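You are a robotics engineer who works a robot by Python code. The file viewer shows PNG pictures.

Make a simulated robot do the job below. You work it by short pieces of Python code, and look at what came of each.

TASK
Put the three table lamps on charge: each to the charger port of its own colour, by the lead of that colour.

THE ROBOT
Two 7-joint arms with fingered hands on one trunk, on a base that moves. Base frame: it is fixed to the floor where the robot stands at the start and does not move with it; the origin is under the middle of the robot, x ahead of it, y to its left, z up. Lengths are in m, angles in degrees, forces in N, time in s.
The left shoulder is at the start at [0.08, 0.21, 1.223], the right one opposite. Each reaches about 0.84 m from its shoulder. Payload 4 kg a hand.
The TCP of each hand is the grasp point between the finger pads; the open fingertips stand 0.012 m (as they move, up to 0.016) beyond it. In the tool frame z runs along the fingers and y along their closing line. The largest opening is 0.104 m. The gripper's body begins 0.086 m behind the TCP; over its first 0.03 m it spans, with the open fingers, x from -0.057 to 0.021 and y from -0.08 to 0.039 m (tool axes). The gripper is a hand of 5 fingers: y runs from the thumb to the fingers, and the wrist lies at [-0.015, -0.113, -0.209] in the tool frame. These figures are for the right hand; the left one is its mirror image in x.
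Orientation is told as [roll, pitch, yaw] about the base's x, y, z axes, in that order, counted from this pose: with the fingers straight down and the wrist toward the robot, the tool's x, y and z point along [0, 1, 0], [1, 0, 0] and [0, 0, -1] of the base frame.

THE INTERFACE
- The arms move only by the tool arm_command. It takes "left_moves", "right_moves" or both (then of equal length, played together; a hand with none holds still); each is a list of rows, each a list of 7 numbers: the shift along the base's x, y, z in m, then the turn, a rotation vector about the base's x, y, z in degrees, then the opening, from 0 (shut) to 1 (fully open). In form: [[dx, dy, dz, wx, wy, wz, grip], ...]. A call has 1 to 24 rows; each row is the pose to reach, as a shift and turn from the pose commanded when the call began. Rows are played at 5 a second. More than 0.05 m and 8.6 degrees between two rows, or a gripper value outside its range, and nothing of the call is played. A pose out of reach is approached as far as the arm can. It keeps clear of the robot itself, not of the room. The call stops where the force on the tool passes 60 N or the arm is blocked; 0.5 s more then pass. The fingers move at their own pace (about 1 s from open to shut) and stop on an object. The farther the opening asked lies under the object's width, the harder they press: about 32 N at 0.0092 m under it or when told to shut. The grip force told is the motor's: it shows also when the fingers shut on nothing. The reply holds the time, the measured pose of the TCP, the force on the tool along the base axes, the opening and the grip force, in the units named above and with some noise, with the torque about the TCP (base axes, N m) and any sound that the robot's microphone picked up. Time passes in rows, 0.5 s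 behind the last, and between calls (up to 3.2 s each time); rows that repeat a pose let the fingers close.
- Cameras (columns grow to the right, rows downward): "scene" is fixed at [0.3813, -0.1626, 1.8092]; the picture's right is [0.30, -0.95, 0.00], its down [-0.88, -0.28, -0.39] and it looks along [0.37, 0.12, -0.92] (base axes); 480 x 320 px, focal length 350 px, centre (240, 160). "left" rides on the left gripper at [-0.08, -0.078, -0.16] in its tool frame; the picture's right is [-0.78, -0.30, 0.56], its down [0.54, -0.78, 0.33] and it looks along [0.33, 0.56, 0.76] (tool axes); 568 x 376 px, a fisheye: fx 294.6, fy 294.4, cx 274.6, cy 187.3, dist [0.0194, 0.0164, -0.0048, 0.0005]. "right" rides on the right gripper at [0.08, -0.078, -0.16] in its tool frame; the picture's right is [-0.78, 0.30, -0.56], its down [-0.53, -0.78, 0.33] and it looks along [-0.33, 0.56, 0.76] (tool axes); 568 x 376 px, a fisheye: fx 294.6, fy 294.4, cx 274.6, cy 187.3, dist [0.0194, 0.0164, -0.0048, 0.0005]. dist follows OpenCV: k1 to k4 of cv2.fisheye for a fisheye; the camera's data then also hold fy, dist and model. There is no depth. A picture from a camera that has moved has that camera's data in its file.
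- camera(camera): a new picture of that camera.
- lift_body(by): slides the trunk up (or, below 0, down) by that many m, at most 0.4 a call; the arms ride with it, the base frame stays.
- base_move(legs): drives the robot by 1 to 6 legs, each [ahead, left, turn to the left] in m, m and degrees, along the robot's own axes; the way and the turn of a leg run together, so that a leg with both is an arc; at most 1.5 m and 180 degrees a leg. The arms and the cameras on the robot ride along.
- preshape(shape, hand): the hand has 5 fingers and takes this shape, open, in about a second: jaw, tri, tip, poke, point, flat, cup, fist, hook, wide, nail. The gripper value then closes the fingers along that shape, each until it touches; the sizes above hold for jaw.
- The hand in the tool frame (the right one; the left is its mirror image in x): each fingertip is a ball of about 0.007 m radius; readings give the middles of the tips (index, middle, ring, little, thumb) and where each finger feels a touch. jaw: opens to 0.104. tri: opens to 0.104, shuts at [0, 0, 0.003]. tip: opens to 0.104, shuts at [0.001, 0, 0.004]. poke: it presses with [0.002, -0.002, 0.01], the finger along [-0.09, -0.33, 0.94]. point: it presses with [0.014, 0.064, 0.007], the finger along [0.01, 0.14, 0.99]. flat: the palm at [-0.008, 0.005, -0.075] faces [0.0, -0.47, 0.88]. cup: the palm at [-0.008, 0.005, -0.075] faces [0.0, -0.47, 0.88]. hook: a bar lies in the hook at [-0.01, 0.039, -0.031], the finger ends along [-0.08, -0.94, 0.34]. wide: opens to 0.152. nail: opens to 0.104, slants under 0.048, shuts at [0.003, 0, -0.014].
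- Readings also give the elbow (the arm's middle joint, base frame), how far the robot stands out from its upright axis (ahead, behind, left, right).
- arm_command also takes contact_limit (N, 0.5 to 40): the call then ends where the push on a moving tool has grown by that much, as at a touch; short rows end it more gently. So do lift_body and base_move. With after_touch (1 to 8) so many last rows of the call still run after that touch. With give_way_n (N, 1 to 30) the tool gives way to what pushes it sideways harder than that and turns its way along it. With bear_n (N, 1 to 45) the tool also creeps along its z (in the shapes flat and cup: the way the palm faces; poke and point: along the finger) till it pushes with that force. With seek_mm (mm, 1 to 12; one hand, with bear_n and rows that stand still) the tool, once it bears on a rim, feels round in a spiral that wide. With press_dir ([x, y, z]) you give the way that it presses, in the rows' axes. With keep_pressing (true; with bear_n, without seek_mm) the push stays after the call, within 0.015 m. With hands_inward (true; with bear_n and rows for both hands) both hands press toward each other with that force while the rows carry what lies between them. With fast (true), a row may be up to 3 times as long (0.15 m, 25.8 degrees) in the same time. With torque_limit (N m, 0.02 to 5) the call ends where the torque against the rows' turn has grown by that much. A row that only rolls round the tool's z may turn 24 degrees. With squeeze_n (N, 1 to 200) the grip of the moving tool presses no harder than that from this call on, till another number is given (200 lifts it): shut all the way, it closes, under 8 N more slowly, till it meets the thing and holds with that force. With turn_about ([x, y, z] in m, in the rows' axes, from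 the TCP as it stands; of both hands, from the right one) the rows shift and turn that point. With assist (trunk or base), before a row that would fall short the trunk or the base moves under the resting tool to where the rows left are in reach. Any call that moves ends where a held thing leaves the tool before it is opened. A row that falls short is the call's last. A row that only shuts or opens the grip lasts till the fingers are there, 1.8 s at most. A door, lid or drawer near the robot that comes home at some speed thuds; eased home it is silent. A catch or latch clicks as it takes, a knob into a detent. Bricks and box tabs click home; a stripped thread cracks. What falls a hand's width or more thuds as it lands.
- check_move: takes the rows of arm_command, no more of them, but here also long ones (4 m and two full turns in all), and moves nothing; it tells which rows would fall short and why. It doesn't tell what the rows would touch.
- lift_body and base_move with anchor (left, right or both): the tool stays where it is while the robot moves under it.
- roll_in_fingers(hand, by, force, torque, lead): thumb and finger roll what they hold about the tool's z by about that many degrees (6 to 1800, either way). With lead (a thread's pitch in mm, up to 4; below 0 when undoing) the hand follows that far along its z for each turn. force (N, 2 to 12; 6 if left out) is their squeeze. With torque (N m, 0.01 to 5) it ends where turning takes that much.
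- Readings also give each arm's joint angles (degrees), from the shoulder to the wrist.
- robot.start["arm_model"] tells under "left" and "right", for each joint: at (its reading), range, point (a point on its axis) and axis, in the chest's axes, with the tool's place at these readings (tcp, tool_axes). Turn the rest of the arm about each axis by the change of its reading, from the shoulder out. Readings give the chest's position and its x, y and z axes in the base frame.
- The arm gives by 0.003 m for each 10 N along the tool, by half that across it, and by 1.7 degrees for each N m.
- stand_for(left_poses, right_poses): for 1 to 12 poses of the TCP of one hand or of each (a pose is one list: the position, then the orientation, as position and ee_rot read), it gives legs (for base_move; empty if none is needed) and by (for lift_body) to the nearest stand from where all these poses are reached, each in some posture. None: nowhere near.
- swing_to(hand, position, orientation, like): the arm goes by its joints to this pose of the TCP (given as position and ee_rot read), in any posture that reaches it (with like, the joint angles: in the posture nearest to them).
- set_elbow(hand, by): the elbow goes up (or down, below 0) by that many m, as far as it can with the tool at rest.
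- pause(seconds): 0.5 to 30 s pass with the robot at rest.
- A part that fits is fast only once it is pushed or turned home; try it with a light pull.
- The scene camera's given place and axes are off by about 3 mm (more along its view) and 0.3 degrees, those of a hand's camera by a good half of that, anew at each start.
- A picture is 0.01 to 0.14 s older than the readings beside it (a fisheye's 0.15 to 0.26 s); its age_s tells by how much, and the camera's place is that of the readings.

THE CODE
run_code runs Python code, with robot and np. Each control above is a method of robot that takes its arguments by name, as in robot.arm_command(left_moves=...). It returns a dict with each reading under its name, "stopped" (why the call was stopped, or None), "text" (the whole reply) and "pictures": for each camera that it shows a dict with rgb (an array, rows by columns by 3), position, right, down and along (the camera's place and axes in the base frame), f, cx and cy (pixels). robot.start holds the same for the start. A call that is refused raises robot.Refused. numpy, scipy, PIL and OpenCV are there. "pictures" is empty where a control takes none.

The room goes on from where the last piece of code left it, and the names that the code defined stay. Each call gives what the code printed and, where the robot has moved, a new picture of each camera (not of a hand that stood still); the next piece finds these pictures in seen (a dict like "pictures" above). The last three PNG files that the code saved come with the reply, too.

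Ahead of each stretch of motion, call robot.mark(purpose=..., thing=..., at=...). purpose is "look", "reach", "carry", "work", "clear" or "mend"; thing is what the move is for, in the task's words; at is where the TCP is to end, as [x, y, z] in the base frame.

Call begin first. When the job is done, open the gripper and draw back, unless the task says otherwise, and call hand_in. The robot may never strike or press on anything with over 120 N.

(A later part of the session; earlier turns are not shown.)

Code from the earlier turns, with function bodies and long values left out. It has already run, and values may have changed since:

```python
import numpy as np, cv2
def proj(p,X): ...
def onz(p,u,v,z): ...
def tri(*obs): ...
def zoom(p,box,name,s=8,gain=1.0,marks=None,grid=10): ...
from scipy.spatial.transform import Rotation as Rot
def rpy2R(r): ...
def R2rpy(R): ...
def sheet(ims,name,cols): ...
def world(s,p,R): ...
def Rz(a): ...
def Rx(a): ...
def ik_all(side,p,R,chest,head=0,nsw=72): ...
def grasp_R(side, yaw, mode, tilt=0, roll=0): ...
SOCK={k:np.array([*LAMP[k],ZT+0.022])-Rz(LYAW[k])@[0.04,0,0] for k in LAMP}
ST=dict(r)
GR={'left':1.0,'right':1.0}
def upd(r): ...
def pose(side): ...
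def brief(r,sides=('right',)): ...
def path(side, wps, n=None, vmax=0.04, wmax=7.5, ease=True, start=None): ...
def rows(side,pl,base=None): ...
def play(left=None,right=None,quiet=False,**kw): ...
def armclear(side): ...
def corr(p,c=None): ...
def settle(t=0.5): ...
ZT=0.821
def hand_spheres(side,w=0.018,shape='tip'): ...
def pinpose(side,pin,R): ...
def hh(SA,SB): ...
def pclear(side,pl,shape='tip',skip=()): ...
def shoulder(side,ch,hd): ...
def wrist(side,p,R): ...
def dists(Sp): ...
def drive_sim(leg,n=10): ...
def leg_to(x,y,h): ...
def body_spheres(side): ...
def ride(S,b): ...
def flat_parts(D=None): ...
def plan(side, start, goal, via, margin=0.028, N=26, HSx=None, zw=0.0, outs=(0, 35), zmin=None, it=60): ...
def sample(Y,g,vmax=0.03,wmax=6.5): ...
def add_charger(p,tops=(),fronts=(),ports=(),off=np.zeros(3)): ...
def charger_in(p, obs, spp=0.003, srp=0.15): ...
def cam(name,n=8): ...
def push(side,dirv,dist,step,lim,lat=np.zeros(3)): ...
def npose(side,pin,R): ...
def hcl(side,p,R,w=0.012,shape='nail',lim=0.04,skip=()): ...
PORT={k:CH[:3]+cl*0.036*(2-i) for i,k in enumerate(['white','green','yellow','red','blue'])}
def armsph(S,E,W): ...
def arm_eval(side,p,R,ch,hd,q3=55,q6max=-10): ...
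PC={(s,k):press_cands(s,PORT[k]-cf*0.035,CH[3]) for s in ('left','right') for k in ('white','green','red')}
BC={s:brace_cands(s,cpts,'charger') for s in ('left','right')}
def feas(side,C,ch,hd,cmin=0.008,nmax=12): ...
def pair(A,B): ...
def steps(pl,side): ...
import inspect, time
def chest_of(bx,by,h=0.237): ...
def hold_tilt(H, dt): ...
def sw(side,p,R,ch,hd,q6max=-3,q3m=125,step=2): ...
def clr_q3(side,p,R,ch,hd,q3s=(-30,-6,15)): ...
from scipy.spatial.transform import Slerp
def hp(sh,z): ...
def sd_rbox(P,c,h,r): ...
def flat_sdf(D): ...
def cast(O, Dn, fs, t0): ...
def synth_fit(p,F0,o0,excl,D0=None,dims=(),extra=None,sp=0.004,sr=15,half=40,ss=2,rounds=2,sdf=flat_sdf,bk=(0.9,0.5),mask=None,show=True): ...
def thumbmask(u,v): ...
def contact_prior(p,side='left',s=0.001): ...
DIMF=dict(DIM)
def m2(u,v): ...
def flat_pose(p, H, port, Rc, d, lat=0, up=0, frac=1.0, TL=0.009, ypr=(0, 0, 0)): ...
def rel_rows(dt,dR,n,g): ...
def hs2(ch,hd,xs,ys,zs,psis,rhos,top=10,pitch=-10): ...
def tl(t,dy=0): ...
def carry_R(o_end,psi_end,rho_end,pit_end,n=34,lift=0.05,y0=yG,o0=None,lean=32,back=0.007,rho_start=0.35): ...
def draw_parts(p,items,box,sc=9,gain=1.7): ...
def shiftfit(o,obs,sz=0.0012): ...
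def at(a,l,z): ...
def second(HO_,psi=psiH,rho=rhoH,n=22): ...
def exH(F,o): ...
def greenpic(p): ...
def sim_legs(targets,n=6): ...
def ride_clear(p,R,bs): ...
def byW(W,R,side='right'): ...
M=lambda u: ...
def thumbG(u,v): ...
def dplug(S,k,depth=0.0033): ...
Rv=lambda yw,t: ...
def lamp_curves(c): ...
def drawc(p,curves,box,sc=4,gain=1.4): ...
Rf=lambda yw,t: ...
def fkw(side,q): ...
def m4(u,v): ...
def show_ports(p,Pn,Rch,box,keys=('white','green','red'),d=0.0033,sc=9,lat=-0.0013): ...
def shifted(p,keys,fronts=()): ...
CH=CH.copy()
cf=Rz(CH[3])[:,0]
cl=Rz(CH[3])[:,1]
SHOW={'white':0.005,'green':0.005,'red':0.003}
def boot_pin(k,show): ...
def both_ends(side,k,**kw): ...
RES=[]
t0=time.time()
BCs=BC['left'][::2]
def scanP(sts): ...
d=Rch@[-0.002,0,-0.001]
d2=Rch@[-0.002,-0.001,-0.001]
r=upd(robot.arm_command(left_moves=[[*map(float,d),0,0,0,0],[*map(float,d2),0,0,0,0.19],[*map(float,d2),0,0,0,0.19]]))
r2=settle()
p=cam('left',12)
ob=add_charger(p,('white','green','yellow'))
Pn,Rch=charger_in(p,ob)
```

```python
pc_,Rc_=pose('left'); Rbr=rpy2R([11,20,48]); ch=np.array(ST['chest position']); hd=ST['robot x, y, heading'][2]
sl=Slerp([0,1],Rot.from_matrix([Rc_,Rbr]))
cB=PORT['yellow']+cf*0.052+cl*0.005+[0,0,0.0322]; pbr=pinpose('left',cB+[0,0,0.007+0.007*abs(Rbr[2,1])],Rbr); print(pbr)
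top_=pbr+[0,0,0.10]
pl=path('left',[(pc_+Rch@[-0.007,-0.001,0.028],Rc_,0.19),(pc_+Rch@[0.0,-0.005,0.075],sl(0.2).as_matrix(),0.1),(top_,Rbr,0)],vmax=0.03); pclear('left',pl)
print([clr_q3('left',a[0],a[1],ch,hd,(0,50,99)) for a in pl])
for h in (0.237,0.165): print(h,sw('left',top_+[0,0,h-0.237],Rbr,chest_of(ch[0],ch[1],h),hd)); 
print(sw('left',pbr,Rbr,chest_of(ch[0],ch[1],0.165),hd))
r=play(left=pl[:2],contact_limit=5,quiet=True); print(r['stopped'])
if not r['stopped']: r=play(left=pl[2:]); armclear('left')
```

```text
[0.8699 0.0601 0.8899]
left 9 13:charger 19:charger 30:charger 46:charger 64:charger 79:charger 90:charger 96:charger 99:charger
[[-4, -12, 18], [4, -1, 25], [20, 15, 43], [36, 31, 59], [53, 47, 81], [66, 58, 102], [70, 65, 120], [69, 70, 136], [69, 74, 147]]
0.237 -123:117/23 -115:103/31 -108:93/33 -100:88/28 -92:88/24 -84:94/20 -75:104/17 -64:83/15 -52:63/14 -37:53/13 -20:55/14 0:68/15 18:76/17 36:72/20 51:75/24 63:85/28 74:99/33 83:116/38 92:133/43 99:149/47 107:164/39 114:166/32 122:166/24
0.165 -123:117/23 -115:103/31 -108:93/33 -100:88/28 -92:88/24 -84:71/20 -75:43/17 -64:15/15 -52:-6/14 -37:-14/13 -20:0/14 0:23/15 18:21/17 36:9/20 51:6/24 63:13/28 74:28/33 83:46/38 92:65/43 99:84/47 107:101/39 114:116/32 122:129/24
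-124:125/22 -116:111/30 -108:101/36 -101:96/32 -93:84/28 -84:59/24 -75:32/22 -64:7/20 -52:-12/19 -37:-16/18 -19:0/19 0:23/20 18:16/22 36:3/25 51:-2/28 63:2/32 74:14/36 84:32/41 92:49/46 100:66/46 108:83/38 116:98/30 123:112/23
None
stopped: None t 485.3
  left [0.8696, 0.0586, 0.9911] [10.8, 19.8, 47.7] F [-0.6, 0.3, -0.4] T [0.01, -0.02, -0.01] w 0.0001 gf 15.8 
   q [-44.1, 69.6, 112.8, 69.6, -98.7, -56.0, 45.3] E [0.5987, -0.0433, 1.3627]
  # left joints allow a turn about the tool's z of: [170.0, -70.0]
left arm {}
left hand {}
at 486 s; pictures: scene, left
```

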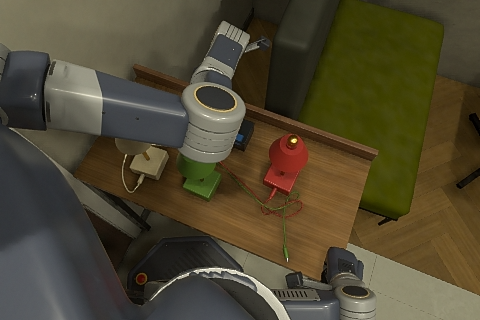

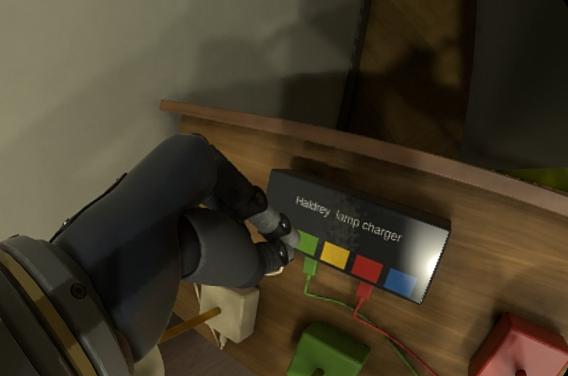

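```python
def pressR(k,show,t,ro):
    R=grasp_R('right',CH[3],'l',t,ro); return pinpose('right',boot_pin(k,show),R),R
TR={'white':(20,30),'green':(25,27),'red':(20,0)}
for bx,by,hd_,h in ((0.356,0.06,-3,0.237),(0.356,0.04,3,0.237),(0.356,0.04,-5,0.237),(0.36,0.02,0,0.237)):
    c=chest_of(bx,by,h); print((bx,by,hd_,h),'\n  L',sw('left',pbr,Rbr,c,hd_,q3m=80))
    for k in TR:
        P=pressR(k,-0.002,*TR[k]); print('  ',k,'d %.3f'%np.linalg.norm(wrist('right',*P)-shoulder('right',c,hd_)),sw('right',*P,c,hd_,q3m=100,step=3))
```

```text
(0.356, 0.06, -3, 0.237) 
  L far
   white d 0.582 -61:29/8 -43:31/13 -23:31/15 -1:30/17 20:28/18 40:27/17 59:24/16 76:22/14 91:20/12
   green d 0.565 -80:18/4 -62:18/10 -39:18/14 -10:18/17 21:18/18 48:18/17 69:18/15 86:18/13 99:18/9
   red d 0.509 -97:21/49 -84:21/54 -64:21/54 -25:21/54 35:21/54 69:21/41 87:21/36 99:21/37
(0.356, 0.04, 3, 0.237) 
  L far
   white d 0.574 -66:28/6 -46:29/13 -23:31/16 2:31/18 28:29/19 50:27/19 69:24/17 86:21/15
   green d 0.556 -80:18/4 -61:18/11 -32:18/15 8:18/18 45:18/18 69:18/17 86:18/15
   red d 0.498 -98:21/48 -86:21/58 -64:21/58 13:21/58 71:21/35 89:21/30
(0.356, 0.04, -5, 0.237) 
  L -77:113/21 -67:105/21 -56:98/21 -45:93/21 -34:90/21 -22:83/21 -10:78/21 1:73/21 13:69/21 25:67/21 37:67/21 48:69/21 59:73/21 69:78/21
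   white d 0.590 far
   green d 0.571 -68:18/4 -48:18/10 -25:18/13 1:18/15 27:18/16 50:18/15 70:18/14 86:18/11
   red d 0.516 -96:21/50 -83:21/51 -65:21/51 -34:21/51 12:21/51 52:21/48 75:21/38 90:21/36
(0.36, 0.02, 0, 0.237) 
  L -77:112/17 -67:107/17 -56:101/17 -46:95/17 -35:89/17 -23:84/17 -12:79/17 0:75/17 10:72/17 22:70/17 33:70/17 44:72/17 55:75/17 66:79/17 76:84/17
   white d 0.582 -57:27/4 -38:29/11 -17:30/13 4:31/15 26:30/16 46:29/16 64:27/15 81:25/13 96:24/11
   green d 0.563 -64:18/5 -41:18/11 -11:18/15 21:18/16 49:18/16 70:18/15 87:18/13
   red d 0.507 -99:21/47 -87:21/55 -69:21/55 -31:21/55 34:21/55 70:21/35 87:21/30 99:21/31
at 486 s; pictures: none, as the robot has not moved
```

```python
prN=cam('right',16); pc=corr(prN)
a=onz(pc,157,184,ZT+0.0058); b=onz(pc,158.5,157,ZT+0.0058); yB=np.degrees(np.arctan2(a[1]-b[1],a[0]-b[0])); print(a,b,yB)
oBr=onz(pc,157.3,179.5,ZT+0.0058); zoom(prN,(110,30,250,200),None,6,1.5,grid=20).save('a.png')
Sg=SOCK['green']; yL=-7
def bar_poses(side,mode,tilt):
    R1=grasp_R(side,yB,mode,tilt); p1=npose(side,oBr-Rz(yB)[:,0]*0.0165+[0,0,0.0012],R1)
    R2=grasp_R(side,yL,mode,tilt); p2=npose(side,Sg-Rz(yL)[:,0]*0.0165,R2); return (p1,R1),(p2,R2)
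for st in ((0.356,0.05,-5,0.20),(0.33,0.0,-5,0.19),(0.33,-0.03,-5,0.19),(0.356,0.0695,-24.5,0.17),(0.28,-0.08,-15,0.2)):
    c=chest_of(st[0],st[1],st[3]); print(st)
    for side,mode,tilt in (('left','i',2),('right','l',28),('right','i',0)):
        P1,P2=bar_poses(side,mode,tilt); print('  ',side,mode,hcl(side,*P2),'\n      pick',sw(side,*P1,c,st[2],q3m=100,step=3),'\n      lamp',sw(side,*P2,c,st[2],q3m=100,step=3))
```

```text
[ 0.5384 -0.2493  0.8268] [ 0.5647 -0.2354  0.8268] -152.16032519485452
(0.356, 0.05, -5, 0.2)
   left i {'green': 13, 'green_base': 1, 'table': 15} 
      pick -97:66/34 -83:66/34 -67:70/34 -49:79/34 -28:92/34 -5:104/34 18:116/24 40:126/16 59:133/10 76:133/7 91:133/6 
      lamp -67:39/3 -41:48/10 -2:55/13 37:55/16 64:55/3
   right l {'green': 19, 'green_base': 3, 'table': 15} 
      pick  
      lamp 
   right i {'white': 5, 'green': 14, 'green_base': 1, 'table': 15} 
      pick -62:117/13 87:117/17 92:117/4 
      lamp -47:8/3 -24:8/8 2:8/14 28:8/16 51:8/18 69:8/12 85:8/10 99:8/11
(0.33, 0.0, -5, 0.19)
   left i {'green': 13, 'green_base': 1, 'table': 15} 
      pick -98:55/48 -84:62/49 -68:76/49 -46:92/49 -14:108/48 21:122/24 51:132/7 
      lamp -92:41/5 -78:50/11 -46:55/12 33:55/15
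   right l {'green': 19, 'green_base': 3, 'table': 15} 
      pick -28:85/25 12:85/20 
      lamp -17:84/54 19:84/25
   right i {'white': 5, 'green': 14, 'green_base': 1, 'table': 15} 
      pick -66:117/15 79:117/20 
      lamp -55:8/3 -37:8/6 -19:8/9 0:8/12 18:8/15 36:8/18 54:8/20 70:8/21 85:8/21
(0.33, -0.03, -5, 0.19)
   left i {'green': 13, 'green_base': 1, 'table': 15} 
      pick -99:53/47 -87:66/56 -70:85/56 -42:102/56 7:118/34 
      lamp -97:51/12 -91:55/12 -87:55/20
   right l {'green': 19, 'green_base': 3, 'table': 15} 
      pick -50:85/23 -6:85/18 46:85/6 
      lamp -49:84/55 -4:84/52
   right i {'white': 5, 'green': 14, 'green_base': 1, 'table': 15} 
      pick -67:117/10 -27:117/17 63:117/21 
      lamp far
(0.356, 0.0695, -24.5, 0.17)
   left i {'green': 13, 'green_base': 1, 'table': 15} 
      pick -97:8/49 -84:13/52 -67:27/52 -45:47/52 -14:69/52 20:89/29 50:108/13 70:123/4 
      lamp -68:33/3 30:46/5
   right l {'green': 19, 'green_base': 3, 'table': 15} 
      pick -49:85/36 0:85/29 49:85/9 
      lamp 1:84/51
   right i {'white': 5, 'green': 14, 'green_base': 1, 'table': 15} 
      pick -98:117/31 -85:117/25 -69:117/19 -43:117/14 -3:117/10 39:117/9 66:117/6 
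      lamp -79:8/3 -63:8/8 -44:8/12 -23:8/12 0:8/13 23:8/15 44:8/13 63:8/8 79:8/5 93:8/5
(0.28, -0.08, -15, 0.2)
   left i {'green': 13, 'green_base': 1, 'table': 15} 
      pick -78:133/57 -74:133/62 
      lamp -44:55/28 2:55/23 46:55/18
   right l {'green': 19, 'green_base': 3, 'table': 15} 
      pick -97:85/19 -83:85/17 -66:85/16 -43:85/17 -12:85/19 22:85/22 51:85/26 72:85/18 87:85/16 
      lamp -99:84/47 -86:84/50 -70:84/50 -48:84/50 -14:84/50 25:84/26 55:84/9
   right i {'white': 5, 'green': 14, 'green_base': 1, 'table': 15} 
      pick -98:117/48 -85:117/42 -69:117/36 -44:117/31 -5:117/26 36:117/24 64:117/22 82:117/22 96:117/16 
      lamp far
at 486 s; pictures: a.png
```

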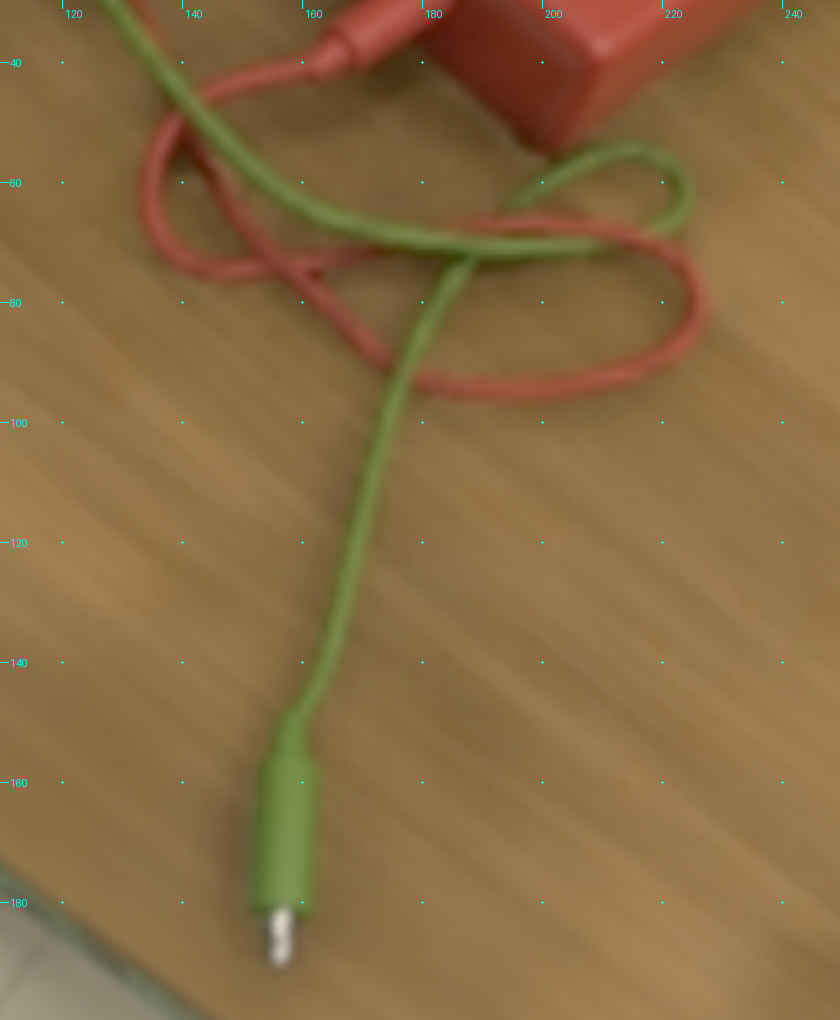

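```python
cD=chest_of(0.337,0.01,0.187)
print('L hover',sw('left',top_,Rbr,chest_of(0.337,0.01),-4)); print('L brace',sw('left',pbr,Rbr,cD,-4,q3m=80))
for k in TR:
    P=pressR(k,-0.002,*TR[k]); print('  ',k,'d %.3f'%np.linalg.norm(wrist('right',*P)-shoulder('right',cD,-4)),sw('right',*P,cD,-4,q3m=100,step=3))
leg=leg_to(0.335,0.01,-4); SR=body_spheres('right'); print(leg,[int(min(v.min() for v in dists(ride(SR,b)).values())*1000) for b in drive_sim(leg,10)])
robot.mark(purpose='reach',thing='charger (to steady it)',at=pbr.round(3).tolist())
r=upd(robot.base_move(legs=[leg],anchor='left')); brief(r,('left','right')); print(r['robot x, y, heading'],r['chest position']); armclear('left'); armclear('right')
```

```text
L hover -122:158/24 -113:147/33 -104:140/38 -96:137/34 -86:138/31 -77:141/28 -67:125/26 -56:111/24 -45:102/23 -32:99/23 -19:102/23 -5:100/23 7:94/25 21:92/27 34:95/29 46:101/32 58:110/35 68:121/39 78:134/43 88:146/44 97:157/44 106:168/40 114:176/32 123:184/23
L brace -79:80/34 -69:68/34 -58:58/34 -47:54/33 -35:54/32 -23:55/32 -10:46/33 2:38/34 15:33/34 28:30/34 40:32/34 52:37/34 63:44/34 73:53/34
   white d 0.564 -71:24/4 -53:28/24 -31:30/29 -7:31/30 17:31/30 40:30/30 60:28/30 77:24/27 92:21/23
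   green d 0.543 -80:18/8 -63:18/24 -38:18/30 -5:18/32 28:18/33 55:18/31 75:18/28 90:18/24
   red d 0.494 -97:21/49 -85:21/59 -68:21/59 -42:21/59 0:21/59 43:21/50 69:21/37 85:21/33 98:21/33
[-0.0008027740576509234, -0.06586305759407138, 20.5] [130, 130, 130, 130, 130, 130, 130, 128, 118, 108, 97]
stopped: None t 489.5
  left [0.8699, 0.0602, 0.9915] [10.8, 19.6, 48.0] F [-0.1, 0.2, -0.4] T [0.0, -0.02, 0.02] w 0.0001 gf 15.9 
   q [-47.4, 69.0, 107.0, 50.3, -105.4, -58.9, 49.6] E [0.5939, -0.0232, 1.3576]
  right [0.6214, -0.3115, 0.9648] [0.1, 10.1, 19.6] F [0.4, 0.3, 0.4] T [-0.01, -0.04, 0.02] w 0.0189 gf 0.1 
   q [71.4, -15.9, -24.1, 103.9, 19.4, -81.1, -73.3] E [0.3701, -0.1134, 1.1758]
[0.3351, 0.0058, -3.5] [0.3394, 0.0057, 1.458]
left arm {}
left hand {}
right arm {}
right hand {}
at 490 s; pictures: scene, right
```

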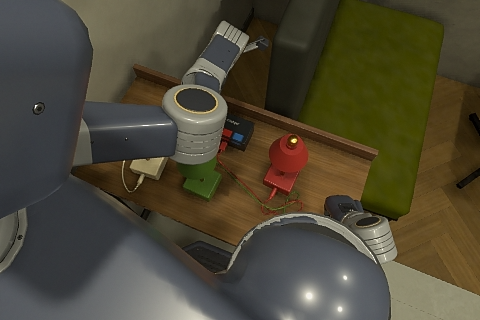

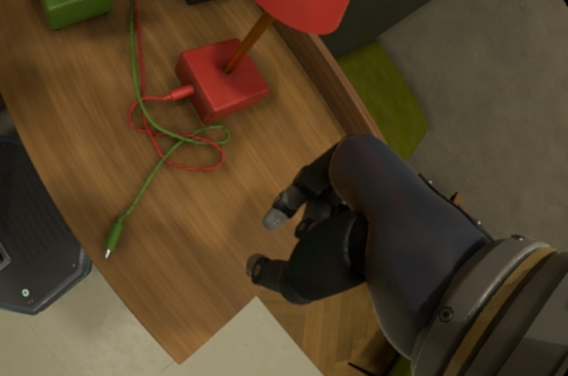

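```python
r=upd(robot.set_elbow(hand='left',by=-0.22)); brief(r,('left',)); armclear('left')
r=upd(robot.lift_body(by=-0.05)); brief(r,('left','right')); armclear('left'); armclear('right'); print(r['chest position'])
ch=np.array(ST['chest position']); hd=ST['robot x, y, heading'][2]
r2=settle(); pLb=cam('left',16); ob=add_charger(pLb,('green','yellow','red','blue')); Pn,Rch=charger_in(pLb,ob)
u,v=proj(corr(pLb),PORT['yellow'])[0]; zoom(pLb,(int(u)-90,int(v)-70,int(u)+90,int(v)+70),None,6,1.7,grid=20).save('a.png')
```

```text
stopped: None t 493.8
  left [0.8697, 0.0606, 0.9911] [10.9, 19.6, 48.1] F [0.1, 0.3, 0.2] T [-0.01, -0.02, 0.0] w 0.0001 gf 16.3 
   q [-33.8, 41.0, 29.1, 50.2, -38.5, -87.6, 59.4] E [0.5692, 0.0907, 1.2207]
  # left hand out of reach, approached as far as the arm can: row 1
left arm {}
left hand {}
stopped: None t 495.3
  left [0.8696, 0.0622, 0.9413] [10.7, 19.6, 48.1] F [-0.3, 0.1, 0.5] T [0.02, -0.01, 0.0] w 0.0001 gf 15.8 
   q [-33.7, 41.1, 29.1, 50.2, -38.4, -87.5, 59.3] E [0.5693, 0.0924, 1.169]
  right [0.6223, -0.3111, 0.9143] [0.1, 9.9, 19.4] F [-0.8, 0.5, 0.2] T [-0.03, -0.01, 0.0] w 0.0189 gf 0.0 
   q [71.6, -15.9, -24.3, 103.9, 19.4, -81.0, -73.3] E [0.3673, -0.1158, 1.1248]
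left arm {'green': 56}
left hand {'charger': 49}
right arm {}
right hand {}
[0.3378, 0.0052, 1.4077]
charger shift [ 1.46 -0.97 -0.44 -0.21 -0.   -1.39] sd [0.54 0.31 1.07 0.2  0.15 0.26]
at 501 s; pictures: scene, right, left, a.png
```

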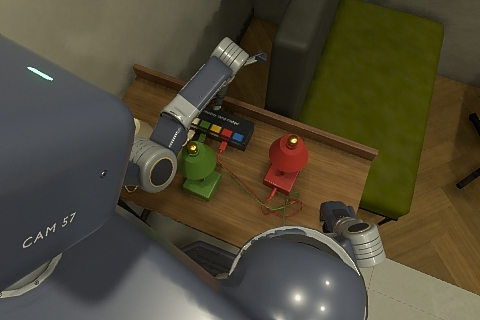

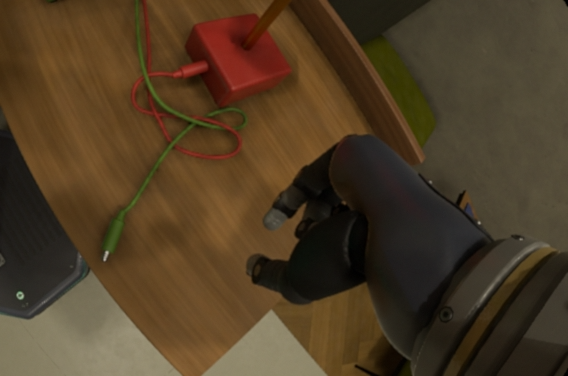

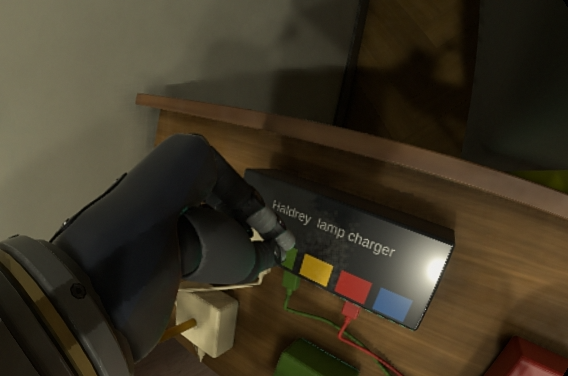

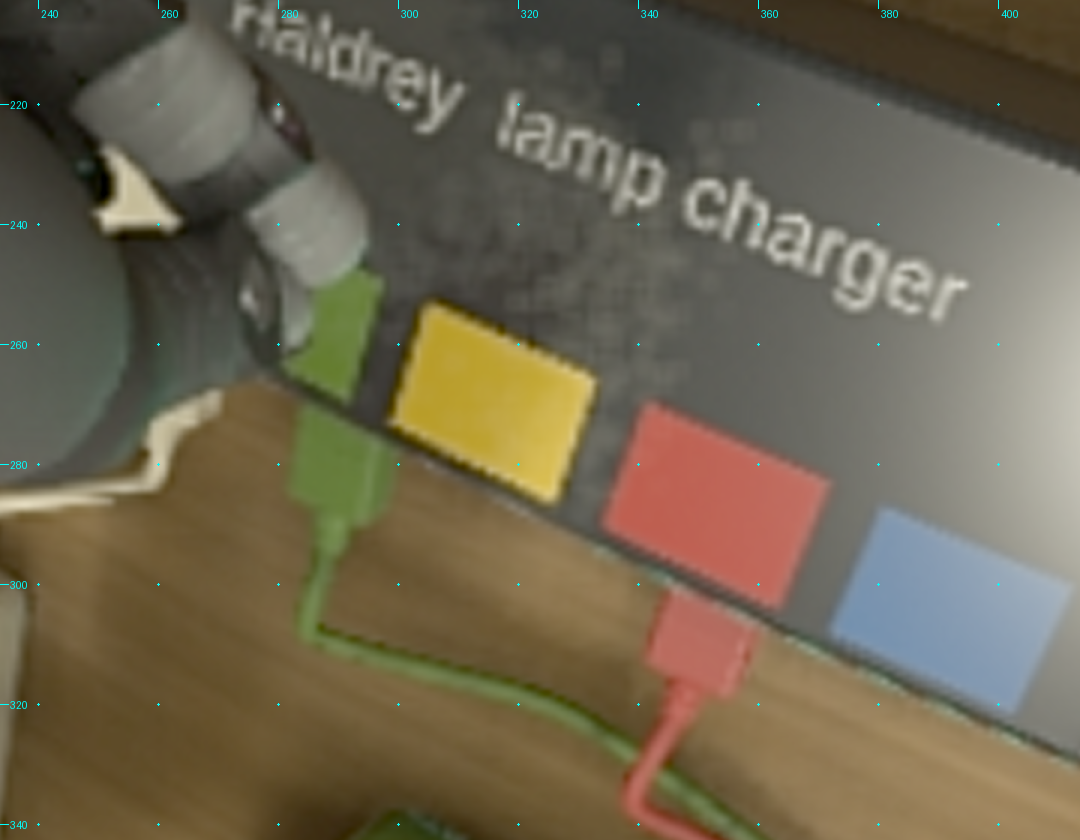

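```python
ob=add_charger(pLb,('yellow','red','blue')); Pn,Rch=charger_in(pLb,ob)
HSR=hand_spheres('right',0.018); Pr=pressR('red',SHOW['red']+0.005,20,0); goal=(Pr[0]+[0,0,0.022],Pr[1])
Y=plan('right',pose('right'),goal,[(np.array([0.60,-0.2,0.92]),rpy2R([5,10,45])),(np.array([0.66,-0.06,0.92]),rpy2R([-5,5,70])),(np.array([0.73,0.0,0.91]),rpy2R([-15,0,80]))],margin=0.028,HSx=HSR,outs=(0,25),zw=0.03)
plr=sample(Y,0.17,vmax=0.03); pclear('right',plr); steps(plr,'right'); print([clr_q3('right',a[0],a[1],ch,hd,(-30,0,30)) for a in plr])
pll=path('left',[(pbr+[0,0,0.006],Rbr,0)],n=len(plr))
ELb=np.array([0.565,0.095,1.14]); SLb=np.r_[world(hand_spheres('left',0.002),pbr,Rbr),armsph(shoulder('left',ch,hd),ELb,wrist('left',pbr,Rbr))]
print([int(hh(world(HSR,a[0],a[1]),SLb)[0]*1000) for a in plr])
for k in TR:
    P=pressR(k,-0.002,*TR[k]); print(k,int(hh(world(HSR,*P),SLb)[0]*1000),hcl('right',*P,0.006,'tip'),hcl('right',*pressR(k,0.009,*TR[k]),0.018,'tip'))
print([(a[0].round(3).tolist(),R2rpy(a[1]).round().tolist()) for a in plr[::2]])
print(robot.check_move(right_moves=rows('right',plr),left_moves=rows('left',pll))['text'][:500])
```

```text
charger shift [ 1.19 -1.54  2.08 -0.01 -0.04  0.12] sd [0.34 0.21 0.65 0.15 0.15 0.17]
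right 15 72:table 65:table 58:table 48:red 33:red 28:red 29:red 30:red_bas 28:red_bas 28:table 28:table 25:green 18:green 12:green 8:green
right 15 max step 0.034 6.0
[[200, 200, 200], [188, 188, 188], [176, 176, 176], [164, 164, 164], None, None, [131, 131, 131], [115, 115, 115], [96, 96, 96], [75, 75, 75], [56, 56, 56], [41, 41, 41], [33, 33, 33], [31, 31, 31], [33, 33, 33]]
[262, 249, 235, 219, 203, 189, 177, 169, 157, 128, 100, 78, 61, 51, 46]
white 37 {'green': 17, 'green_base': 31, 'red': 29, 'charger': 14, 'table': 11} {'green': 18, 'green_base': 22, 'red': 34, 'charger': 24, 'table': 8}
green 45 {'green': 29, 'green_base': 27, 'red': 15, 'charger': 19, 'table': 11} {'green': 25, 'green_base': 19, 'red': 22, 'charger': 29, 'table': 8}
red 40 {'green': 22, 'red': 18, 'charger': 18, 'table': 16} {'green': 15, 'green_base': 34, 'red': 24, 'charger': 26, 'table': 16}
[([0.626, -0.294, 0.906], [-2.0, 9.0, 22.0]), ([0.632, -0.255, 0.892], [-6.0, 6.0, 28.0]), ([0.641, -0.203, 0.878], [-11.0, 4.0, 35.0]), ([0.663, -0.143, 0.868], [-16.0, 1.0, 44.0]), ([0.702, -0.088, 0.861], [-21.0, -2.0, 55.0]), ([0.74, -0.041, 0.862], [-22.0, -3.0, 66.0]), ([0.762, -0.003, 0.866], [-21.0, -2.0, 77.0]), ([0.772, 0.026, 0.87], [-20.0, 0.0, 85.0])]
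every row is in reach
left fingertips at the last pose, as now bent (base frame): [[0.87, 0.057, 0.893], [0.879, 0.069, 0.942], [0.869, 0.078, 0.955], [0.863, 0.086, 0.962], [0.862, 0.061, 0.897]]
right fingertips at the last pose, as now bent (base frame): [[0.774, 0.043, 0.867], [0.763, 0.023, 0.918], [0.775, 0.019, 0.932], [0.783, 0.017, 0.941], [0.771, 0.008, 0.868]]
at 503 s; pictures: scene
```

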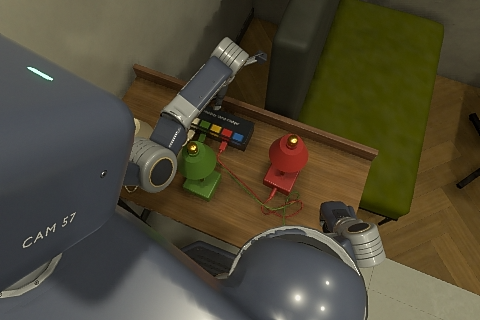

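```python
def mclr(k,t,ro,side='right'):
    o=[]
    for sh,dz,w in ((SHOW[k]+0.005,0.022,0.016),(SHOW[k]+0.005,0,0.016),(-0.003,-0.002,0.004)):
        P=pressR(k,sh,t,ro); S=world(hand_spheres('right',w),P[0]+[0,0,dz],P[1]); D=dists(S); o.append(min(v.min() for kk,v in D.items() if kk!='table'))
        o.append(D['table'].min()+0.008)
        for k2 in SHOW:
            if k2!=k: o.append(dplug(S,k2,0.0 if k2!='white' else 0.005).min()+0.008)
    a=arm_eval('right',*pressR(k,SHOW[k]+0.005,t,ro),ch,hd)
    return int(min(o)*1000),None if a is None else int(a[0]*1000)
for k in ('red','green','white'):
    L=[(mclr(k,t,ro),t,ro) for t in range(10,46,5) for ro in range(-5,41,5)]; L=[a for a in L if a[0][1]]; L.sort(key=lambda a:-min(a[0])); print(k,L[:8])
```

```text
red [((17, 30), 35, 25), ((17, 44), 40, 15), ((16, 33), 35, 10), ((16, 39), 35, 30), ((16, 45), 40, 20), ((15, 34), 30, 35), ((15, 50), 35, 35), ((14, 27), 35, 15)]
green [((15, 26), 25, 30), ((11, 33), 25, 35), ((10, 27), 20, 40), ((9, 43), 30, 30), ((7, 32), 25, 40), ((4, 26), 25, 25), ((4, 49), 30, 35), ((3, 12), 20, 25)]
white [((8, 36), 20, 35), ((8, 39), 25, 35), ((7, 26), 15, 30), ((7, 24), 15, 35), ((5, 24), 10, 25), ((4, 15), 10, 30), ((2, 26), 20, 30), ((0, 19), 15, 25)]
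at 503 s; pictures: none, as the robot has not moved
```

```python
TR={'red':(35,22),'green':(25,30),'white':(20,33)}
Pr=pressR('red',SHOW['red']+0.005,*TR['red']); goal=(Pr[0]+[0,0,0.024],Pr[1]); print(R2rpy(goal[1]))
Y=plan('right',pose('right'),goal,[(np.array([0.60,-0.2,0.92]),rpy2R([-5,5,35])),(np.array([0.66,-0.06,0.92]),rpy2R([-20,-5,55])),(np.array([0.73,0.0,0.91]),rpy2R([-30,-15,75]))],margin=0.028,HSx=HSR,outs=(0,25),zw=0.0,zmin=0.90)
plr=sample(Y,0.17,vmax=0.03); pclear('right',plr); steps(plr,'right'); print([clr_q3('right',a[0],a[1],ch,hd,(-30,30)) for a in plr])
pll=path('left',[(pbr+[0,0,0.008],Rbr,0)],n=len(plr))
print([(a[0].round(3).tolist(),R2rpy(a[1]).round().tolist()) for a in plr[::2]])
t=robot.check_move(right_moves=rows('right',plr),left_moves=rows('left',pll))['text']; print(t[:300])
```

```text
[-35.     -22.      84.6854]
right 18 81:table 76:red 67:red 59:red 48:red 35:red 28:red 28:red 31:red 31:red 29:red 27:red 28:red 28:red 28:green 27:red 23:red 19:red
right 18 max step 0.028 7.2
[[208, 208], [204, 204], [199, 199], None, None, None, None, None, None, None, None, [135, 135], [108, 108], [83, 83], [61, 61], [44, 44], [31, 31], [23, 23]]
[([0.626, -0.301, 0.915], [-2.0, 8.0, 22.0]), ([0.634, -0.274, 0.915], [-7.0, 3.0, 27.0]), ([0.642, -0.234, 0.91], [-13.0, -2.0, 33.0]), ([0.654, -0.184, 0.903], [-21.0, -8.0, 42.0]), ([0.673, -0.135, 0.9], [-30.0, -16.0, 51.0]), ([0.7, -0.102, 0.91], [-37.0, -26.0, 61.0]), ([0.736, -0.064, 0.914], [-41.0, -32.0, 73.0]), ([0.758, -0.023, 0.9], [-40.0, -30.0, 80.0]), ([0.768, 0.01, 0.882], [-37.0, -25.0, 83.0])]
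every row is in reach
left fingertips at the last pose, as now bent (base frame): [[0.87, 0.057, 0.895], [0.879, 0.069, 0.944], [0.869, 0.078, 0.957], [0.863, 0.086, 0.964], [0.862, 0.061, 0.899]]
right fingertips at the last pose, as now bent (base frame): [[0.774, 0.042, 0.875], [0.749, 0.007, 0.9
at 506 s; pictures: scene
```

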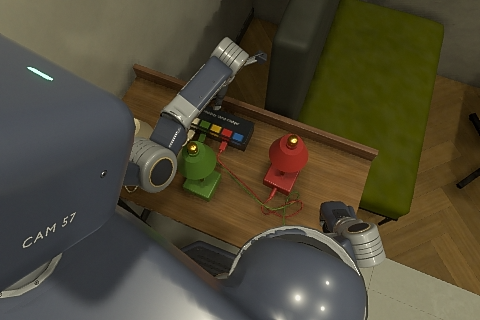

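```python
robot.mark(purpose='reach',thing='red lead, flat plug (to press it home)',at=goal[0].round(3).tolist())
r=play(right=plr[:12],left=pll[:12]); armclear('right'); armclear('left')
print(sw('right',*goal,ch,hd,q3m=140)); print(sw('right',*pose('right'),ch,hd,q3m=147))
```

```text
stopped: None t 509.0
  left [0.8693, 0.061, 0.9096] [10.7, 19.7, 48.2] F [-0.4, 0.0, -0.7] T [-0.02, 0.01, 0.01] w 0.0001 gf 16.1 
   q [-32.6, 40.9, 28.9, 44.2, -38.6, -82.4, 62.1] E [0.5692, 0.0948, 1.1684]
  right [0.7182, -0.0866, 0.9146] [-39.6, -30.2, 67.3] F [0.1, 0.3, 0.3] T [-0.02, 0.01, -0.01] w 0.0175 gf 0.0 
   q [69.0, -33.2, -26.1, 83.5, 70.1, -70.9, -158.2] E [0.342, -0.0437, 1.1637]
  # left joints allow a turn about the tool's z of: [120.0, -30.0]
  # right joints allow a turn about the tool's z of: [100.0, -160.0]
right arm {}
right hand {'red': 26, 'red_base': 38}
left arm {'green': 42}
left hand {'charger': 17}
-139:23/7 -134:23/12 -130:23/16 -125:23/21 -120:23/22 -110:23/19 -108:23/17 -104:23/26 -101:23/31 -100:23/32 -79:23/31 -77:23/32 69:23/14 103:23/6 107:23/11 111:23/16 115:23/18 119:23/14 124:23/9 129:23/5
at 509 s; pictures: scene, right, left
```

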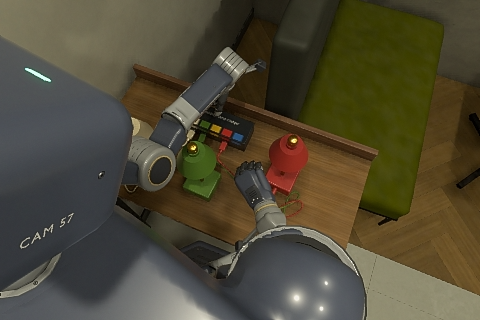

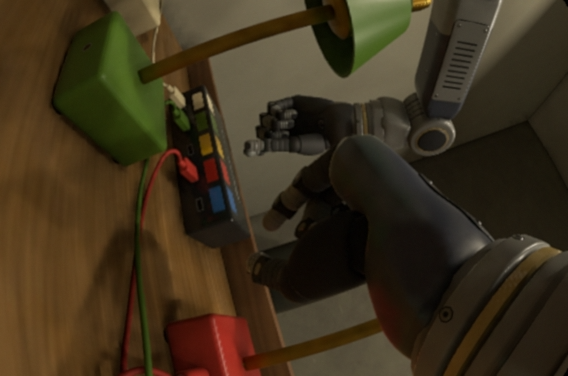

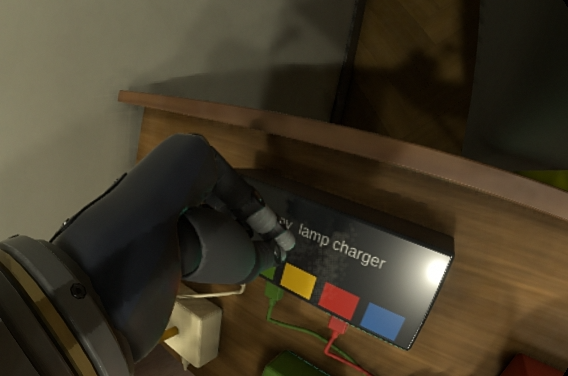

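```python
def lst(side,P,nsw=36,q2r=(-45,45)):
    Q,E,_=ik_all(side,P[0],P[1],ch,hd,nsw=nsw); m=(Q[:,1]>q2r[0])&(Q[:,1]<q2r[1])&(Q[:,5]<0)
    print('   ',' '.join('[%d,%d,%d|%d,%d,%d|%.3f]'%(a[0],a[1],a[2],a[4],a[5],a[6],e[2]) for a,e in zip(Q[m][np.argsort(E[m][:,1])],E[m][np.argsort(E[m][:,1])])))
Pg=pressR('green',0.008,*TR['green']); Pw=pressR('white',-0.002,*TR['white'])
for P in (pose('right'),goal,Pg,Pw): lst('right',P)
seq=plr[12:]+path('right',[(Pr[0],Pr[1],0.17),(Pr[0]+[0,0,0.024],Pr[1],0.17),(Pg[0]+[0,0,0.024],Pg[1],0.17),(*Pg,0.17),(*Pw,0.17)],start=plr[-1],n=14)
print(robot.check_move(right_moves=rows('right',seq))['text'][:400])
```

```text
[-101,-40,27|-113,-35,114|1.192] [-92,-37,28|-125,-29,120|1.181] [-82,-34,27|-142,-24,130|1.171] [-71,-31,26|-163,-21,145|1.161] [-31,-24,13|131,-27,-168|1.143] [-15,-23,5|117,-33,-161|1.140] [1,-23,-2|106,-39,-156|1.140] [18,-23,-9|97,-45,-154|1.141] [33,-25,-16|89,-52,-154|1.145] [47,-27,-21|82,-58,-154|1.150] [60,-30,-25|75,-65,-156|1.157] [71,-33,-27|68,-71,-158|1.166] [81,-36,-28|61,-77,-161|1.176] [91,-39,-28|55,-82,-164|1.187] [100,-42,-27|47,-88,-168|1.198]
    [38,37,-122|-130,-17,137|1.175] [34,41,-127|-113,-21,129|1.191] [43,32,-118|-154,-13,153|1.160] [53,22,-110|146,-14,-162|1.134] [58,17,-106|124,-18,-149|1.124] [63,12,-102|109,-23,-142|1.116] [69,7,-100|98,-28,-139|1.111] [-92,-1,69|89,-33,-138|1.109] [87,1,-110|89,-33,-138|1.109] [63,-3,-77|81,-38,-139|1.109] [-106,8,100|74,-44,-140|1.112] [73,-8,-79|74,-44,-140|1.112] [79,-14,-76|67,-49,-143|1.118] [-100,14,103|67,-49,-143|1.118] [-95,19,107|61,-54,-146|1.127] [84,-19,-72|61,-54,-146|1.127] [89,-24,-68|54,-58,-149|1.138] [-90,24,111|54,-58,-149|1.138] [-86,29,115|47,-62,-153|1.151] [93,-29,-64|47,-62,-153|1.151] [98,-34,-60|41,-66,-157|1.165] [-81,34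,119|41,-66,-157|1.165] [-76,38,124|34,-69,-162|1.181] [103,-38,-55|34,-69,-162|1.181] [-71,42,129|27,-72,-166|1.197]
    [10,39,-116|-134,-30,166|1.181] [15,24,-83|162,-26,-163|1.135] [7,42,-123|-121,-33,162|1.194] [13,21,-72|146,-28,-156|1.126] [8,17,-58|132,-30,-150|1.119] [0,14,-40|119,-33,-146|1.114] [-13,12,-18|108,-37,-144|1.112] [-30,12,7|98,-40,-142|1.111] [-45,13,31|88,-44,-142|1.113] [-56,16,51|79,-48,-143|1.117] [-62,19,66|71,-51,-144|1.123] [-65,23,78|62,-54,-146|1.131] [-66,26,88|54,-58,-148|1.140] [-66,30,97|46,-60,-151|1.151] [-65,34,105|39,-63,-154|1.163] [-62,37,113|31,-65,-157|1.175] [-60,41,120|23,-67,-161|1.188] [-57,44,127|15,-68,-164|1.201]
    [-1,35,-95|-162,-34,-169|1.166] [-4,28,-64|157,-34,-156|1.140] [-7,25,-52|144,-36,-152|1.133] [-11,24,-38|132,-37,-149|1.128] [-17,22,-23|121,-39,-146|1.125] [-24,22,-7|110,-42,-144|1.123] [-31,22,8|99,-44,-143|1.123] [-37,22,24|89,-47,-143|1.125] [-43,24,38|80,-49,-143|1.128] [-47,26,52|71,-52,-144|1.134] [-50,28,64|62,-54,-145|1.140] [-52,30,76|53,-56,-147|1.148] [-53,33,86|45,-58,-149|1.157] [-53,36,95|36,-60,-151|1.167] [-52,38,104|28,-61,-154|1.177] [-51,41,113|19,-62,-156|1.187] [-49,43,121|11,-63,-159|1.197]
right hand would fall short: row 16, 17, 18, 19, 20 (row 16: joint 1 at its end (1 is at the shoulder); short by 0.007 m and 0.0 degrees; another posture of the arm reaches the last pose; with assist the robot looks for a place from which the rows are in reach)
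right fingertips at the last pose, as now bent (base frame): [[0.793, 0.148, 0.853], [0.78, 0.105, 0.885], [0.791, 0.094, 0.895], [0.799,
at 511 s; pictures: scene
```

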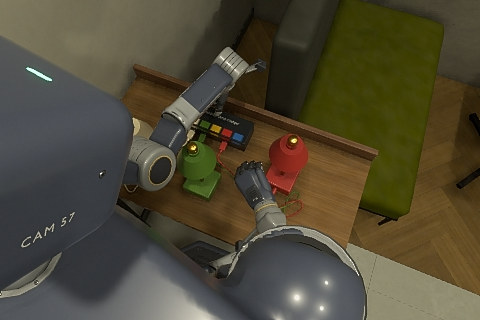

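```python
r=upd(robot.set_elbow(hand='right',by=-0.024)); brief(r)
print(robot.check_move(right_moves=rows('right',seq))['text'][:300])
```

```text
stopped: None t 513.8
  right [0.7181, -0.0868, 0.9145] [-39.6, -30.2, 67.2] F [0.4, -0.4, 0.0] T [0.01, 0.0, 0.01] w 0.0175 gf 0.1 
   q [69.0, -33.2, -26.1, 83.5, 70.0, -70.8, -158.2] E [0.342, -0.0437, 1.1637]
  # right hand out of reach, approached as far as the arm can: row 1
right hand would fall short: row 16, 17, 18, 19, 20 (row 16: joint 1 at its end (1 is at the shoulder); short by 0.007 m and 0.0 degrees; another posture of the arm reaches the last pose; with assist the robot looks for a place from which the rows are in reach)
right fingertips at the last pose, as
at 514 s; pictures: scene
```

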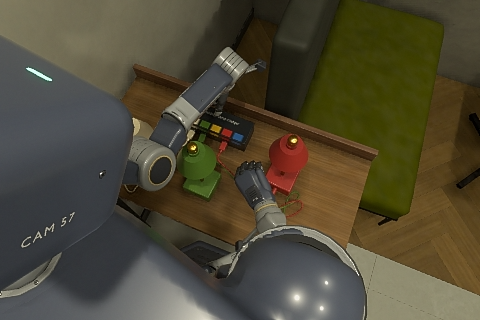

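```python
r=play(right=plr[12:],left=pll[12:]); armclear('right'); armclear('left')
r=upd(robot.set_elbow(hand='right',by=-0.05)); brief(r); armclear('right')
print(robot.check_move(right_moves=rows('right',seq[6:]))['text'][:300])
r2=settle(); pLb=cam('left',12); prb=cam('right',12)
sheet([zoom(pLb,(240,250,400,376),None,5,1.7,grid=20),zoom(prb,(190,160,350,286),None,5,1.7,grid=20)],'a.png',2)
```

```text
stopped: None t 518.0
  left [0.8717, 0.0579, 0.8967] [11.0, 20.2, 47.9] F [-0.9, -0.1, 0.1] T [0.02, 0.03, -0.02] w 0.0001 gf 16.0 
   q [-31.4, 42.0, 28.6, 40.1, -38.8, -80.1, 62.8] E [0.577, 0.0968, 1.175]
  right [0.7707, 0.026, 0.8692] [-35.2, -21.7, 84.7] F [0.2, -0.2, 0.8] T [0.0, 0.02, 0.03] w 0.0175 gf 0.1 
   q [80.6, -18.0, -71.9, 65.3, 63.2, -52.3, -145.6] E [0.3742, -0.1109, 1.124]
  # left joints allow a turn about the tool's z of: [120.0, -20.0]
  # right joints allow a turn about the tool's z of: [110.0, -70.0]
right arm {'red': 23}
right hand {'green': 29, 'green_base': 33, 'red': 21, 'charger': 32, 'table': 31}
left arm {'green': 42}
left hand {'charger': 4, 'rail': 45}
stopped: None t 519.2
  right [0.7721, 0.0265, 0.8699] [-35.2, -21.8, 84.6] F [0.3, 0.9, 0.6] T [0.0, 0.0, -0.01] w 0.0175 gf 0.2 
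   q [60.8, -4.8, -73.9, 65.2, 80.6, -39.3, -139.7] E [0.3729, -0.1898, 1.1091]
  # right hand out of reach, approached as far as the arm can: row 1
right arm {'red': 25}
right hand {'green': 30, 'green_base': 34, 'red': 20, 'charger': 31, 'table': 32}
every row is in reach
right fingertips at the last pose, as now bent (base frame): [[0.792, 0.147, 0.855], [0.78, 0.103, 0.887], [0.791, 0.092, 0.897], [0.798, 0.085, 0.905], [0.79, 0.119, 0.838]]
at 528 s; pictures: scene, right, left, a.png
```

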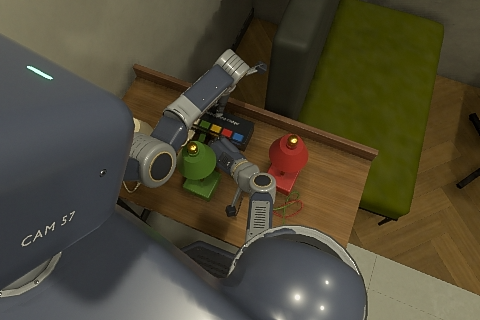

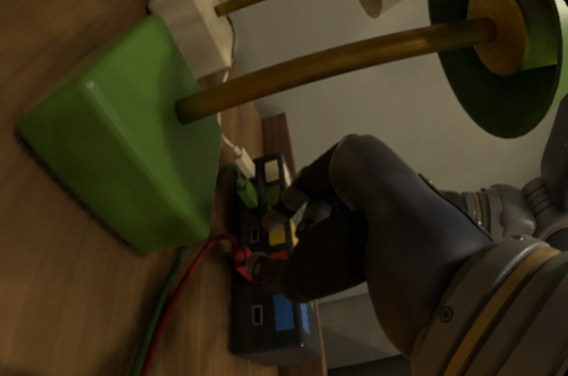

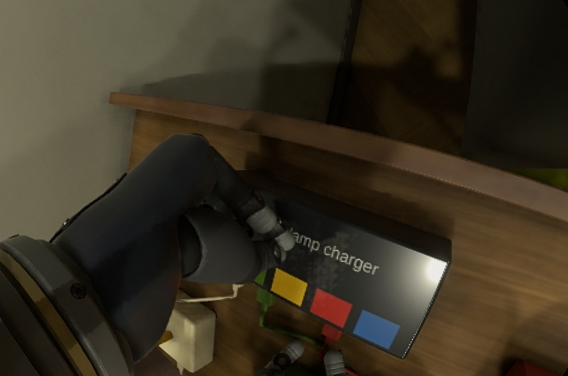

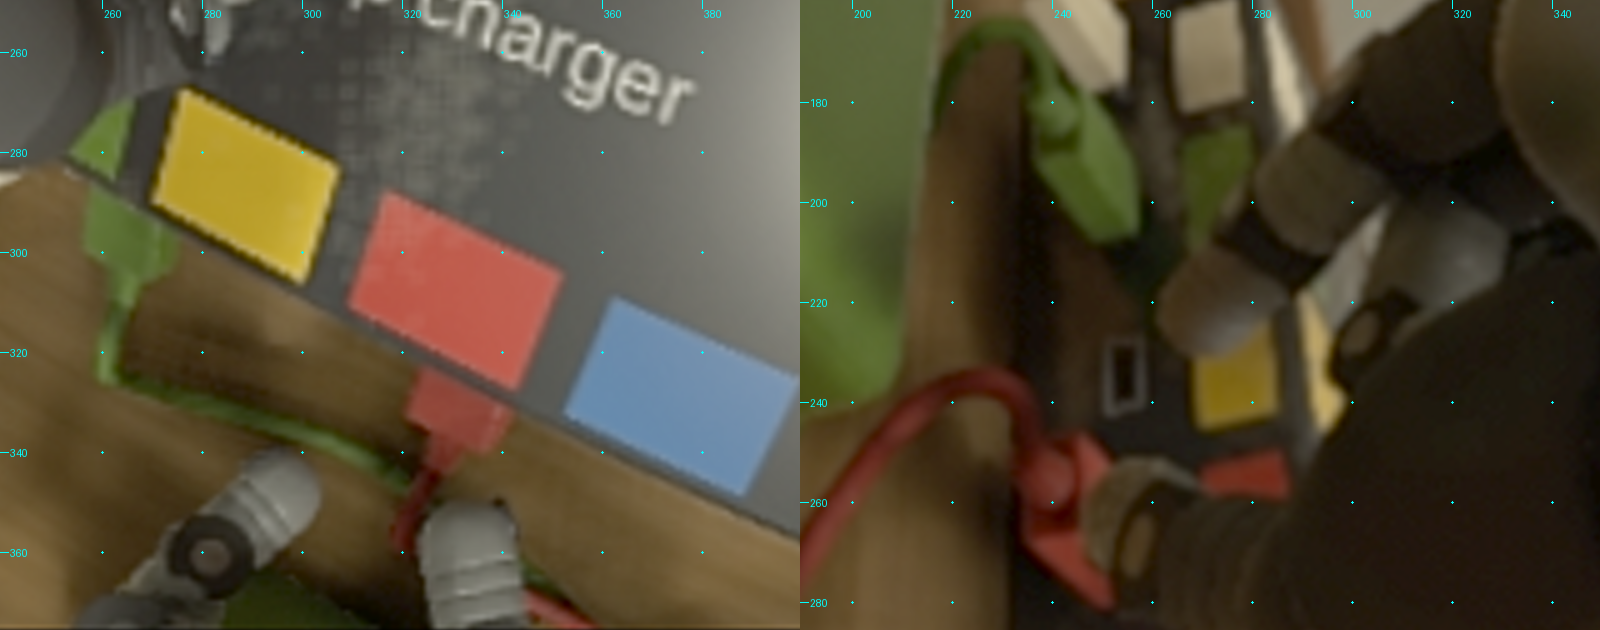

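```python
robot.mark(purpose='work',thing='charger (steady it)',at=pbr.round(3).tolist())
r=push('left',np.array([0,0,-1.]),0.012,0.003,4)
r=upd(robot.arm_command(left_moves=[[0,0,0,0,0,0,0]]*5,bear_n=18,press_dir=[0,0,-1],keep_pressing=True)); brief(r,('left',)); armclear('left')
X,err=tri((corr(pLb),329,337.5),(corr(prb),241,256)); print(X,err,((X-PORT['red'])@Rz(CH[3])*1000).round(1))
X2,err=tri((corr(pLb),265.5,303),(corr(prb),242,182.5)); print(X2,err,((X2-PORT['green'])@Rz(CH[3])*1000).round(1))
it=[(Rz(CH[3]),PORT[k]-cf*SHOW[k]-cl*0.001,{'body':flat_parts(DIMF)['body'],'boot':flat_parts(DIMF)['boot']},'cyan') for k in ('white','green','red')]
draw_parts(prb,it,(205,140,295,290),7,1.9).save('a.png')
```

```text
moved along 7.4 mm stop:  F [0.2, 1.5, 3.7] []
stopped: None t 530.8
  left [0.8723, 0.0615, 0.8874] [10.9, 20.0, 47.8] F [-3.3, 5.6, 17.3] T [-0.06, 0.05, -0.01] w 0.0001 gf 15.8 
   q [-30.1, 42.6, 28.2, 36.2, -39.4, -77.3, 64.2] E [0.5838, 0.0986, 1.1745]
  # left_mean force: [-1.68, 3.9, 14.16]
  # left_still pressing with: 18
  # left_touch: [[-0.0045, -0.002, 0.0066], -, -, -, -]
  # right_mean force: [-0.03, 0.02, -0.17]
  # left joints allow a turn about the tool's z of: [110.0, -20.0]
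left arm {'green': 41}
left hand {'charger': -4, 'rail': 37}
[0.7808 0.0255 0.8468] [0.0, 0.0] [-32.6  -0.9   2. ]
[0.7862 0.0948 0.8471] [0.8, 0.8] [-33.6  -3.3   2.3]
at 531 s; pictures: scene, left, a.png
```

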